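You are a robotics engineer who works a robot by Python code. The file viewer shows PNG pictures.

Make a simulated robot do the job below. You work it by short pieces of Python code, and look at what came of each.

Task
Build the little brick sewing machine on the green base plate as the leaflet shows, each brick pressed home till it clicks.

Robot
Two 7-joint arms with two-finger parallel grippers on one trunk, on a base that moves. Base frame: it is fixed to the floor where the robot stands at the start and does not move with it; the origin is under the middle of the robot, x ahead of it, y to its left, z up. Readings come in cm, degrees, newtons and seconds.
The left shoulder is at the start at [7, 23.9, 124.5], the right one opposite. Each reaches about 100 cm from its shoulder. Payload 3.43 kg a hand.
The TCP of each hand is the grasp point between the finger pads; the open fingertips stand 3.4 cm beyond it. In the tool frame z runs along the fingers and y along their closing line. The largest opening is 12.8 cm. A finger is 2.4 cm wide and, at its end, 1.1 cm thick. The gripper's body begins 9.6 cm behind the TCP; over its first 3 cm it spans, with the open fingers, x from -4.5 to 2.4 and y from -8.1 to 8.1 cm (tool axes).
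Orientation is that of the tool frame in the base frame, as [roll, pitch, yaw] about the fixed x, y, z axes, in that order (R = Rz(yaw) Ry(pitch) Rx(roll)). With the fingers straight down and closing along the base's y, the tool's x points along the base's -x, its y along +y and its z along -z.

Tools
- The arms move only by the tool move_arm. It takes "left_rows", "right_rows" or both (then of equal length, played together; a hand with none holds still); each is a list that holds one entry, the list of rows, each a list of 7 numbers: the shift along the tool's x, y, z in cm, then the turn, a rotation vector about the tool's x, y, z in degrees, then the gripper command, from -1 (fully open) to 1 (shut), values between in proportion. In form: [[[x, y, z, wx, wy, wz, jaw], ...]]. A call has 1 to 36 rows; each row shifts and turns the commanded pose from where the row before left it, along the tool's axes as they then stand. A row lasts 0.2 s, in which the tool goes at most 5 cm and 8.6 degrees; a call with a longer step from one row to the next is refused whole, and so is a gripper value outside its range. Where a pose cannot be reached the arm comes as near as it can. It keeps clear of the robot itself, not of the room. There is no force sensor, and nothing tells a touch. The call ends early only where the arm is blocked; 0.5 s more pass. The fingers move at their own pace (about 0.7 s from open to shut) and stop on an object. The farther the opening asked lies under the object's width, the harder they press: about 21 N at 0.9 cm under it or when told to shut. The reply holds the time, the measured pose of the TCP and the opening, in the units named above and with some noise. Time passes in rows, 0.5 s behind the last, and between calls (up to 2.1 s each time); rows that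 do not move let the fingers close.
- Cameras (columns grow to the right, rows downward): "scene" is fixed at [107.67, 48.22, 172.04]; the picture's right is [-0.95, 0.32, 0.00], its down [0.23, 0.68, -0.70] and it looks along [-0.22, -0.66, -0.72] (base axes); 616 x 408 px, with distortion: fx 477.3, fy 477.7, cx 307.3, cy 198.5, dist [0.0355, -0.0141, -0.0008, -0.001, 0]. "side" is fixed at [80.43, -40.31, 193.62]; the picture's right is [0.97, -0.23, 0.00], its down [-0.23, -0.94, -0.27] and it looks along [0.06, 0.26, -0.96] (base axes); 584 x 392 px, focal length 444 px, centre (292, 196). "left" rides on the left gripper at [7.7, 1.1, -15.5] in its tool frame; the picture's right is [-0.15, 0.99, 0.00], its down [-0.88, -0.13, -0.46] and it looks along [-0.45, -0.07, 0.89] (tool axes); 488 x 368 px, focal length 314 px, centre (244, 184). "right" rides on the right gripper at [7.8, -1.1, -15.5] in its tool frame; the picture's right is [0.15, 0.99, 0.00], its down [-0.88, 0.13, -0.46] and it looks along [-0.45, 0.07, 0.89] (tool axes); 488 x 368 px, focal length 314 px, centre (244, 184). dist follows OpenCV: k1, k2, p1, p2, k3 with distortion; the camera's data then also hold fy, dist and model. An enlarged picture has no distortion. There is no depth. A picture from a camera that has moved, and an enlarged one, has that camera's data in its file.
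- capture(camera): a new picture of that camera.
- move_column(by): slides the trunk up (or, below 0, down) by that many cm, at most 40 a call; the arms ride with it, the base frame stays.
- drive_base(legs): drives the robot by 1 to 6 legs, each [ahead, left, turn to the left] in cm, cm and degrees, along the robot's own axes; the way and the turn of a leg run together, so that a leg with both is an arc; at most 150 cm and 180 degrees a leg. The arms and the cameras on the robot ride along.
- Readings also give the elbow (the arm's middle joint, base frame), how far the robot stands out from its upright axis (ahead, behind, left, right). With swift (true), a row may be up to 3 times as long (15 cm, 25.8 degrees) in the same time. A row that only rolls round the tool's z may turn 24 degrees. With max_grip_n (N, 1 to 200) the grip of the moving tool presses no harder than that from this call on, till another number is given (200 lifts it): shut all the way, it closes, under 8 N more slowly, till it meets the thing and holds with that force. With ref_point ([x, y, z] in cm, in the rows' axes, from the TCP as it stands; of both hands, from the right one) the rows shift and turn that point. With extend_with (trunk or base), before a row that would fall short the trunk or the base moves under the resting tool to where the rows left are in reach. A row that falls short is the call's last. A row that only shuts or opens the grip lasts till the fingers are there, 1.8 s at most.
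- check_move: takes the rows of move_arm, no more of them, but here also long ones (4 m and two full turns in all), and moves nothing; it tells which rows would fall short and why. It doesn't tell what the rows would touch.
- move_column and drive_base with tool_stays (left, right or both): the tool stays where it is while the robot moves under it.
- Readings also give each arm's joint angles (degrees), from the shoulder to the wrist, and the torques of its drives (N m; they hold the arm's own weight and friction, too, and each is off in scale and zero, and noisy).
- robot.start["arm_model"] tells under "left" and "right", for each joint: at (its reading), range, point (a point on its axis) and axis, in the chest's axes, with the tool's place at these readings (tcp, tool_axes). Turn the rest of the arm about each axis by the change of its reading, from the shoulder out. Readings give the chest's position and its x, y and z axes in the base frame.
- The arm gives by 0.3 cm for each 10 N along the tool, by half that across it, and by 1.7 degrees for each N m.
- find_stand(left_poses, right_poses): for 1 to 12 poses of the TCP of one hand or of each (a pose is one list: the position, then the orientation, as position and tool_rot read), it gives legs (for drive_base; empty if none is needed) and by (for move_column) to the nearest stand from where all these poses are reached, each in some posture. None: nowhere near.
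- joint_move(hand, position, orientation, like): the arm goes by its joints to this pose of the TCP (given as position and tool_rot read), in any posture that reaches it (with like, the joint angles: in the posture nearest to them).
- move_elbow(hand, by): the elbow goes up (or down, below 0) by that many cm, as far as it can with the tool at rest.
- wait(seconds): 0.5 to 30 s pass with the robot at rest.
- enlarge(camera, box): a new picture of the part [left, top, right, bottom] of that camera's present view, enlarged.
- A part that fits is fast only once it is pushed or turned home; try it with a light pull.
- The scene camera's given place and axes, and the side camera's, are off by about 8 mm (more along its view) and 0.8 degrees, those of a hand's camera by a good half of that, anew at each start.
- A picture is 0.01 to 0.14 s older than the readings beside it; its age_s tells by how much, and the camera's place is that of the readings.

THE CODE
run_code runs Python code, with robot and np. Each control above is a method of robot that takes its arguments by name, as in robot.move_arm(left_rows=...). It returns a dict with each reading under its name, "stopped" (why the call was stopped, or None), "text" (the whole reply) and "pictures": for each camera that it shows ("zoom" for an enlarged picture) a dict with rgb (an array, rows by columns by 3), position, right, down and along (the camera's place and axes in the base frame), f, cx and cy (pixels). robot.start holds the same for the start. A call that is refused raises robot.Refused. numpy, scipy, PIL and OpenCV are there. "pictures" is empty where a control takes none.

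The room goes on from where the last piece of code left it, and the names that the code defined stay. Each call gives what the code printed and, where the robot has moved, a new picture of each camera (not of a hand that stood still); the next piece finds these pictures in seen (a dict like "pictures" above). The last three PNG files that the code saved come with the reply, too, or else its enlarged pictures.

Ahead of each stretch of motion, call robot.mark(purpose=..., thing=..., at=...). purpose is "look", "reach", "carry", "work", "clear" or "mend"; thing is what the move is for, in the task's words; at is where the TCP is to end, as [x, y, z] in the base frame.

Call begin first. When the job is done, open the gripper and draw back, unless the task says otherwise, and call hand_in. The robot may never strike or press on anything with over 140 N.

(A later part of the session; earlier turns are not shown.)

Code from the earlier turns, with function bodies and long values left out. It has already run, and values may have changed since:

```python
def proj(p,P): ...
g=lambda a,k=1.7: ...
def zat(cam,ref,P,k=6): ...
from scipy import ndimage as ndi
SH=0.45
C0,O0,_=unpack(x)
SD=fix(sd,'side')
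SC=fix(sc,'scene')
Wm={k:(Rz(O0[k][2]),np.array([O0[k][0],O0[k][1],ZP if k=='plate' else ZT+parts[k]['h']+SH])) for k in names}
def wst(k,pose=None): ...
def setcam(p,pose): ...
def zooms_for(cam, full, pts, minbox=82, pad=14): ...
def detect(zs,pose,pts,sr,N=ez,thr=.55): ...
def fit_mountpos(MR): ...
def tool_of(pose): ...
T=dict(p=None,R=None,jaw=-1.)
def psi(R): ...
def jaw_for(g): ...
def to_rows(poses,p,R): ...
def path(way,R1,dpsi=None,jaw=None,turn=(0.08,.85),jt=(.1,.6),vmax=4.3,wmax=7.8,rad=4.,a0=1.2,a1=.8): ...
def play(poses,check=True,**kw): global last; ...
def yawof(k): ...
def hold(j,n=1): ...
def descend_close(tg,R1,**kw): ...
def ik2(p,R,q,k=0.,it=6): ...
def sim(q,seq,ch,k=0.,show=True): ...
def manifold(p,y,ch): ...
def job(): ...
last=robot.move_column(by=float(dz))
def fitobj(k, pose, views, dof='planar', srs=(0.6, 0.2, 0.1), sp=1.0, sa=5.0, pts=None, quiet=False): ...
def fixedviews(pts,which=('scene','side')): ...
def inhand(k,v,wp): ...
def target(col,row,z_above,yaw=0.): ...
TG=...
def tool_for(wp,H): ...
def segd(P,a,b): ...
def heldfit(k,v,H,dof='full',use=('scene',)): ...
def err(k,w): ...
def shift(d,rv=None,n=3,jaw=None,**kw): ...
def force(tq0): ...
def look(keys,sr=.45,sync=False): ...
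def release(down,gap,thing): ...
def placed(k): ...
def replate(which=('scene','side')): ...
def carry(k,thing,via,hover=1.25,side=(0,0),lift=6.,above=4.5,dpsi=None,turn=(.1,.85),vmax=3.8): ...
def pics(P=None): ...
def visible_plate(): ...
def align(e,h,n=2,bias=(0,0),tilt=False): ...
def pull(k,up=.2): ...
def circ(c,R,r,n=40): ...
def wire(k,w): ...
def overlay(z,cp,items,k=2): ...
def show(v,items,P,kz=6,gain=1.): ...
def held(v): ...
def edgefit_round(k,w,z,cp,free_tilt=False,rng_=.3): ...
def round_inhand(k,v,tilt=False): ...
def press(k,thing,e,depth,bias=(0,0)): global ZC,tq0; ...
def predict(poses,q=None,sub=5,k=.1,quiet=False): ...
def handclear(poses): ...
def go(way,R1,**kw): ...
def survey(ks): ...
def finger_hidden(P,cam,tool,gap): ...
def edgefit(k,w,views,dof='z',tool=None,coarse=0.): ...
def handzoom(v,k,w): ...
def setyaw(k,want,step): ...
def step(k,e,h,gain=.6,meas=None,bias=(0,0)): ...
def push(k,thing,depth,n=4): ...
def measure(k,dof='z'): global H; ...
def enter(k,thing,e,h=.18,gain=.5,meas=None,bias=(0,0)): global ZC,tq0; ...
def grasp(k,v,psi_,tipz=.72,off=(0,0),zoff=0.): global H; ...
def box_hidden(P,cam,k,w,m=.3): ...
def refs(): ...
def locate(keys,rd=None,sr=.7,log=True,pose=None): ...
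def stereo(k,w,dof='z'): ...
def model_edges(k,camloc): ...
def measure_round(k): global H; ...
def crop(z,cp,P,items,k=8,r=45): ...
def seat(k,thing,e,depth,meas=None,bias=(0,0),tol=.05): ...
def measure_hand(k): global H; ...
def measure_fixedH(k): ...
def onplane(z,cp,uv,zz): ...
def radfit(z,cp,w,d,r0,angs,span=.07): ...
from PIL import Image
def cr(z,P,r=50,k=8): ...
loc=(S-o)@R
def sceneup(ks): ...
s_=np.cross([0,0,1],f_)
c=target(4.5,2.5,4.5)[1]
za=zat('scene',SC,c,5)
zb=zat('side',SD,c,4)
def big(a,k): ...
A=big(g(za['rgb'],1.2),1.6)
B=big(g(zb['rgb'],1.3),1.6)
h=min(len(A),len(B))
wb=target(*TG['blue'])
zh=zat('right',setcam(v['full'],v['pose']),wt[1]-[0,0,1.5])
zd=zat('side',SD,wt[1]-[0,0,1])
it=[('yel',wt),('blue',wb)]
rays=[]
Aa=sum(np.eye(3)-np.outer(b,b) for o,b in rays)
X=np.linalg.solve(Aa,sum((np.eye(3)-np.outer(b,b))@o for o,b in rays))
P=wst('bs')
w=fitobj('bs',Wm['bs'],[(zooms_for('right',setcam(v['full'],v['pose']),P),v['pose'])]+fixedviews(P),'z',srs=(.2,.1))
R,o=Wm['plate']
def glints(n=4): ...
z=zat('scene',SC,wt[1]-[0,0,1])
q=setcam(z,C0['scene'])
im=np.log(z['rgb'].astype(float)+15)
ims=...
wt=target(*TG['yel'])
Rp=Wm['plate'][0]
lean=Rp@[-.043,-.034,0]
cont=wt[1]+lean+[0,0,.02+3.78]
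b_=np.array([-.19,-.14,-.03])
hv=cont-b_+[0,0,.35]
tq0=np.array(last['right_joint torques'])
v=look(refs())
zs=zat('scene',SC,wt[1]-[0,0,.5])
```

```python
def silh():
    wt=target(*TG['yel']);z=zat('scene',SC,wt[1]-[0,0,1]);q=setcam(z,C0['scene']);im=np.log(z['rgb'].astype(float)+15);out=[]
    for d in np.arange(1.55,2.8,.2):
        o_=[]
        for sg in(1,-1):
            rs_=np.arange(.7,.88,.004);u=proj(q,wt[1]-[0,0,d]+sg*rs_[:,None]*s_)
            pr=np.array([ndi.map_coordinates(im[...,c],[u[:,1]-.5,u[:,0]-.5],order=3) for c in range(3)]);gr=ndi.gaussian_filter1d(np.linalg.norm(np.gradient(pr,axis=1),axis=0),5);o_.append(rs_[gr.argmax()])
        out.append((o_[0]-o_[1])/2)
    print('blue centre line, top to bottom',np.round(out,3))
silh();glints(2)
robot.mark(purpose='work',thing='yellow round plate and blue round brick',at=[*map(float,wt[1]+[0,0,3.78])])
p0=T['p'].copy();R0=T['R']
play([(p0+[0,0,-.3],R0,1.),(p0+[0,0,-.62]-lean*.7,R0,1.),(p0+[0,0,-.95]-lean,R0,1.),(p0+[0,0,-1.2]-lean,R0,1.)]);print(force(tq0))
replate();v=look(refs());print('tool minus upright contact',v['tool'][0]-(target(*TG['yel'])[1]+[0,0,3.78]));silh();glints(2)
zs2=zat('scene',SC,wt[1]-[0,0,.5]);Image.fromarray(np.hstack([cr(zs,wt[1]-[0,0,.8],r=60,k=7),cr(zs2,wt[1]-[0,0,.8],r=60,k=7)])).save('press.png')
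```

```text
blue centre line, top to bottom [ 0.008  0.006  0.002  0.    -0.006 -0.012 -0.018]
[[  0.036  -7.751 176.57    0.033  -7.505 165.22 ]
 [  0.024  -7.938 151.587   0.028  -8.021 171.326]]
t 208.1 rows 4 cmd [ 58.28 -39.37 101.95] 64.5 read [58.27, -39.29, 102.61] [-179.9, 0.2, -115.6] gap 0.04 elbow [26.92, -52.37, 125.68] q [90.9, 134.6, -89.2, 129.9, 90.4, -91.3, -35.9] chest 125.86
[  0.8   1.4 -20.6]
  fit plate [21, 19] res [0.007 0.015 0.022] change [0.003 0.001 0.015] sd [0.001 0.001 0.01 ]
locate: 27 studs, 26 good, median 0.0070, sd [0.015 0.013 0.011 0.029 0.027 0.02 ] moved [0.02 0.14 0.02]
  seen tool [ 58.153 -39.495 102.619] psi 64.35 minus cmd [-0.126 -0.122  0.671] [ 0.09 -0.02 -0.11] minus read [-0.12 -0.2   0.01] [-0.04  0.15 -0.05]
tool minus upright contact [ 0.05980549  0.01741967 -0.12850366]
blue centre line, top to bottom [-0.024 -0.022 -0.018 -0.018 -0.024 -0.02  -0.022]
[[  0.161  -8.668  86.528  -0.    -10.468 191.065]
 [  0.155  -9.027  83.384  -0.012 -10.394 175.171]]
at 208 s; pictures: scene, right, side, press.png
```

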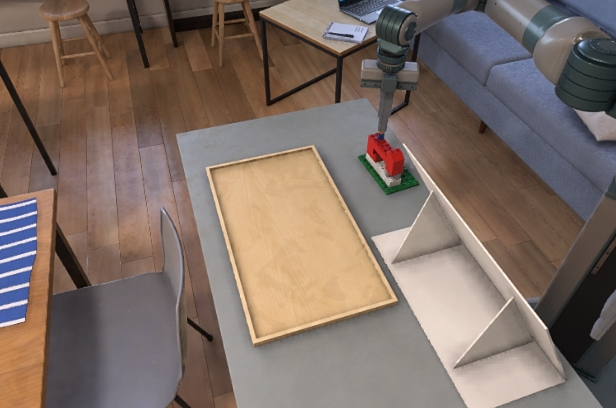

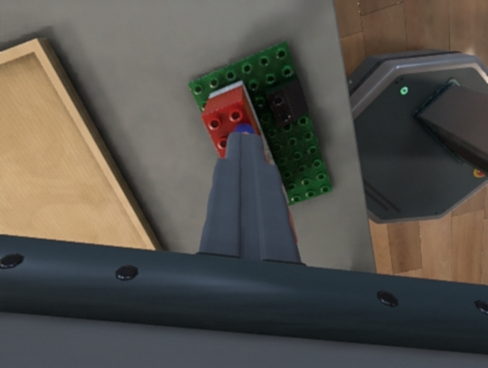

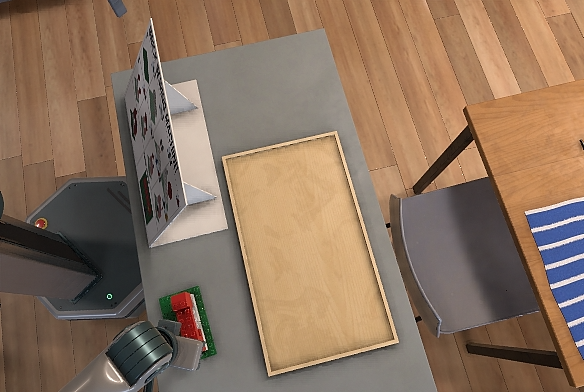

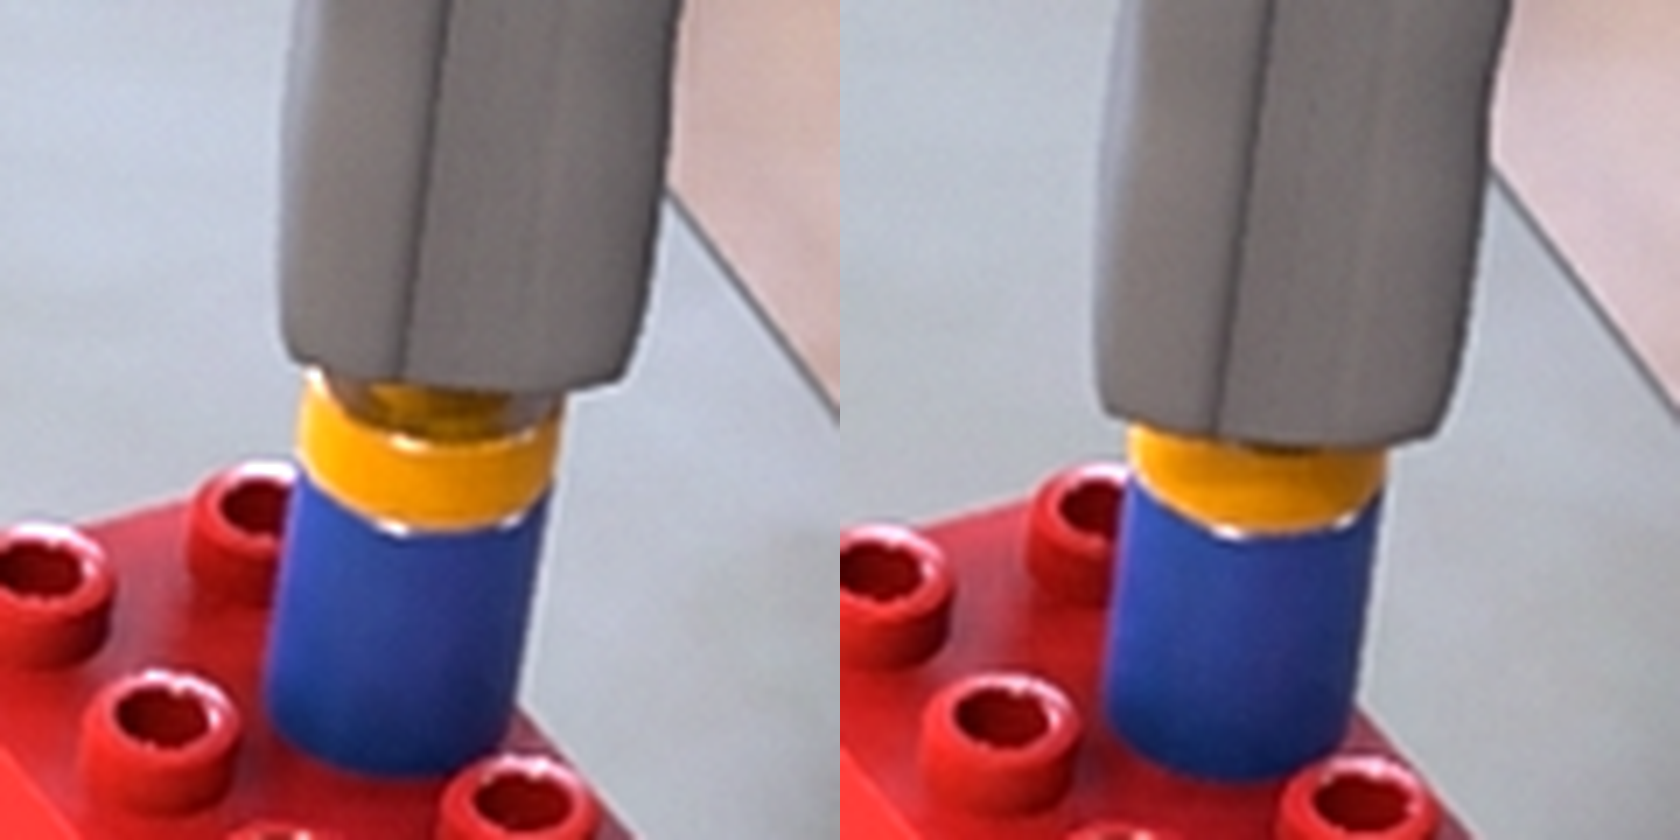

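```python
end=np.array([51.,-45.,114.])
robot.mark(purpose='clear',thing='yellow round plate',at=[*map(float,end)])
p0=T['p'].copy();R0=T['R'];dl=np.array([.04,.025,0])
pre=[(p0+[0,0,.45]+dl*.6,R0,1.),(p0+[0,0,1.2]+dl,R0,1.)]
T0=dict(T);T['p']=pre[-1][0]
ps=path([T['p']+[0,0,7],end],R0,rad=[4.],jaw=-1.,jt=(.2,1.),a0=1.6);T.update(T0)
play(pre+ps)
replate();survey(['r8','rs','yel']);sceneup(['yel','rs']);silh();glints(3)
v=look(refs());wt=target(*TG['yel']);wb=target(*TG['blue'])
zh=zat('right',setcam(v['full'],v['pose']),wt[1]-[0,0,1.5]);zs=zat('scene',SC,wt[1]-[0,0,1]);zd=zat('side',SD,wt[1]-[0,0,1])
P=wt[1][None];rays=[]
for z,cp in ((zh,v['pose']),(zs,C0['scene']),(zd,C0['side'])):
    d=detect([z],cp,P,.15)
    if d: b=cp[1]@np.r_[d[0][1],1];rays.append((cp[0],b/np.linalg.norm(b)))
Aa=sum(np.eye(3)-np.outer(b,b) for o,b in rays);X=np.linalg.solve(Aa,sum((np.eye(3)-np.outer(b,b))@o for o,b in rays));print('yellow stud off by',len(rays),((X-P[0])@Wm['plate'][0]).round(3))
c=target(4.5,2.5,4.5)[1]
za=zat('scene',SC,c,5);zb=zat('right',setcam(v['full'],v['pose']),c,2.2)
A=big(g(za['rgb'],1.2),1.6);B=big(g(zb['rgb'],1.3),1.75);h=min(len(A),len(B));Image.fromarray(np.hstack([A[:h],B[:h]])).save('final.png')
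```

```text
t 210.6 rows 10 cmd [ 51. -45. 114.] 64.5 read [51.08, -44.73, 113.87] [-179.9, -0.1, -115.6] gap 12.79 elbow [18.66, -50.53, 127.9] q [88.6, 145.4, -68.5, 126.2, 103.4, -105.7, -48.3] chest 125.77
  fit plate [21, 31] res [0.008 0.019 0.112] change [ 0.001 -0.     0.001] sd [0.001 0.001 0.008]
  survey r8 [9, 11] [-0.01   0.025  0.021] [ 0.    0.   -0.04]
  survey rs [2, 2] [0.002 0.033 0.03 ] [0.   0.   0.23]
  survey yel [1, 1] [-0.012  0.041  0.03 ] [0. 0. 0.]
yel [(0.0, 0.012, -0.029)]
rs [(0.0, 0.018, -0.028), (1.0, 0.027, -0.027)]
blue centre line, top to bottom [-0.026 -0.024 -0.022 -0.022 -0.024 -0.022 -0.022]
[[  0.014 -11.162 155.322   0.018 -10.29  164.12 ]
 [  0.009 -11.008 132.218   0.016  -9.933 163.702]
 [  0.017 -10.586 156.723   0.018 -10.328 154.415]]
locate: 39 studs, 39 good, median 0.0073, sd [0.017 0.014 0.01  0.02  0.023 0.013] moved [-0.1  -0.14  0.01]
  seen tool [ 50.871 -45.153 113.899] psi 64.42 minus cmd [-0.129 -0.153 -0.101] [ 0.03 -0.02 -0.03] minus read [-0.21 -0.42  0.03] [0.16 0.03 0.02]
yellow stud off by 3 [-0.001  0.023  0.001]
at 211 s; pictures: scene, right, side, final.png
```

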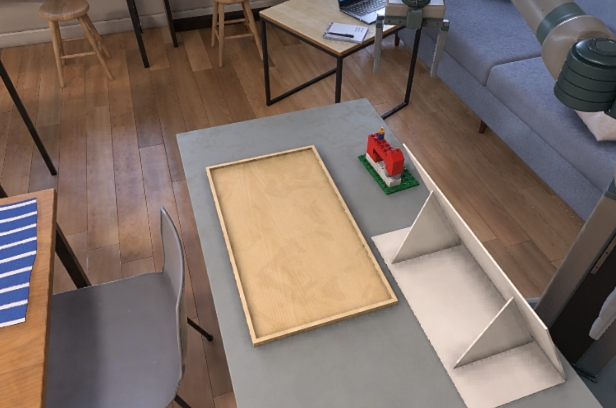

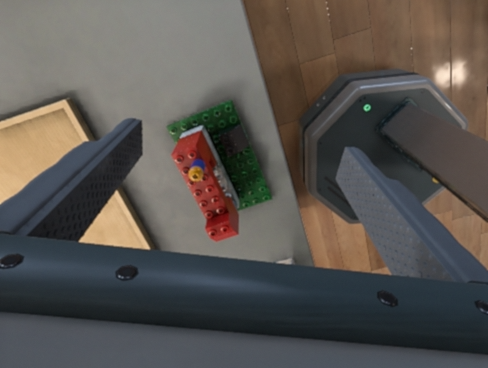

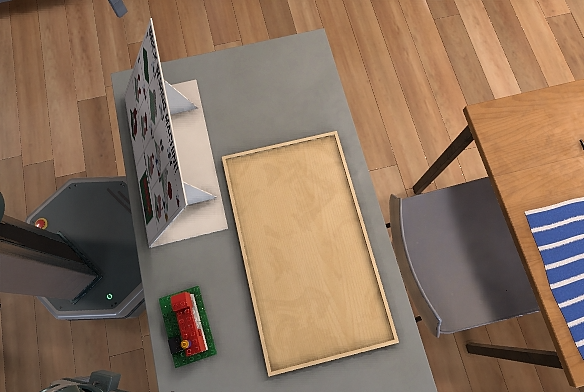

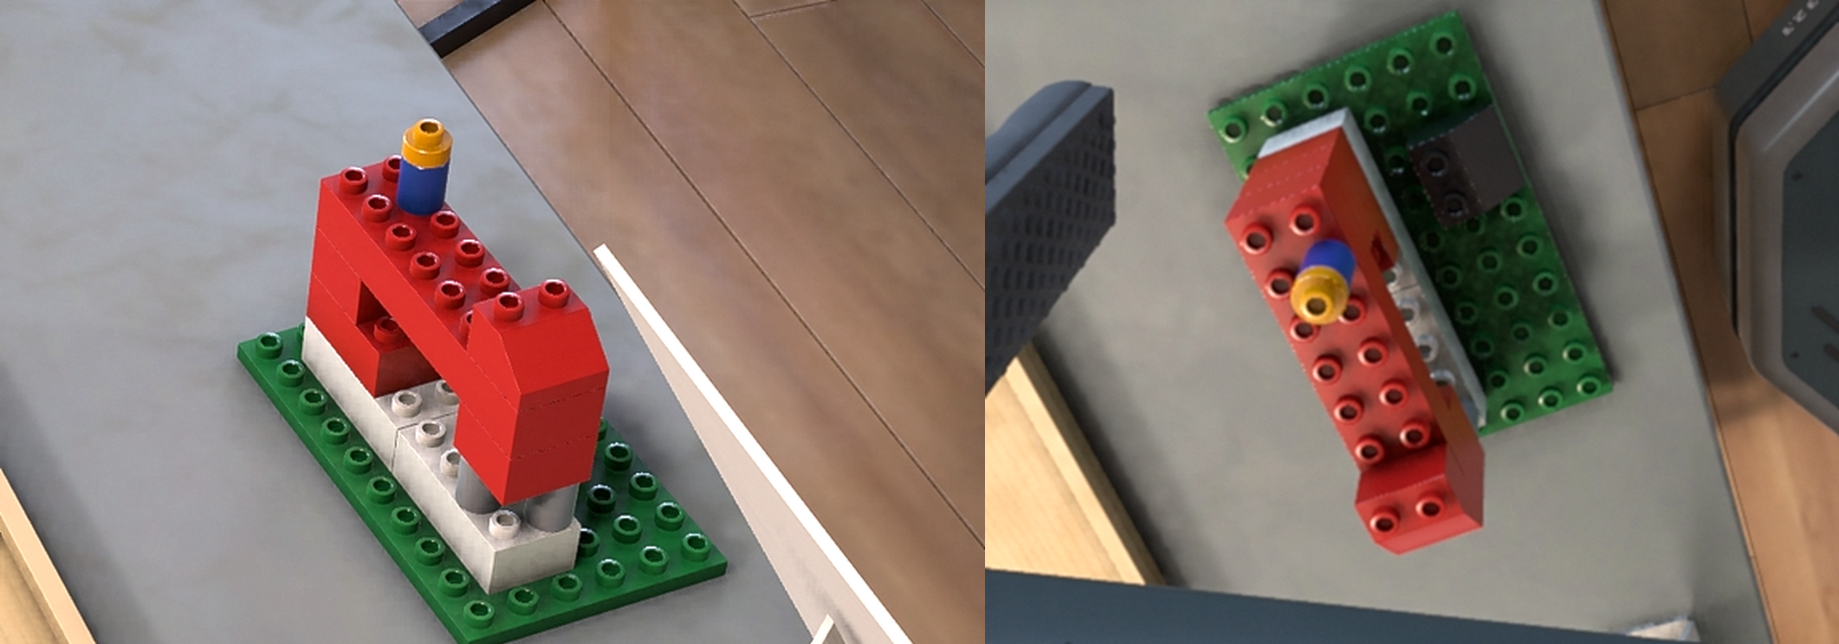

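```python
pl_=robot.capture(camera='left')['pictures']['left'];print(last['left_finger_gap'],last['right_finger_gap'])
Image.fromarray(big(pl_['rgb'],2)).save('left.png')
import glob,os
print([f for f in sorted(glob.glob('*.png'),key=os.path.getmtime) if 'zoom' not in f][:40],os.getcwd())
```

```text
12.81 12.79
['c.png', 'b.png', 'a.png', 'whole.png', 'spool.png', 'spool2.png', 'hover.png', 'press.png', 'final.png', 'left.png'] /workdir/runs/start0
at 211 s; pictures: left.png
```

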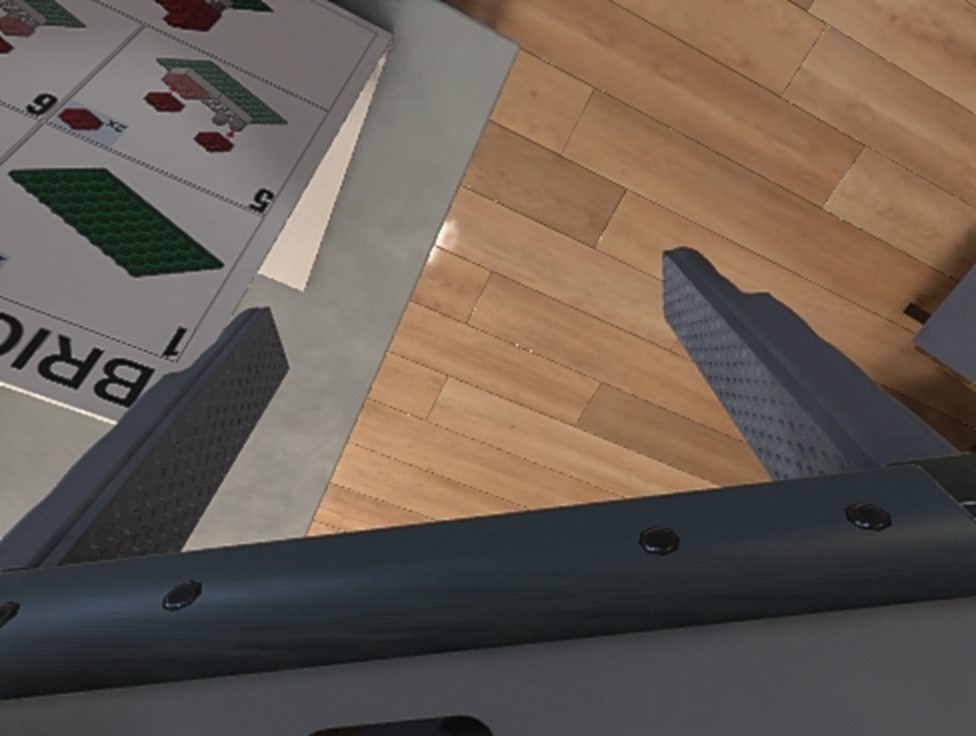

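Request:
hand_in()

```text
Handed in.
```

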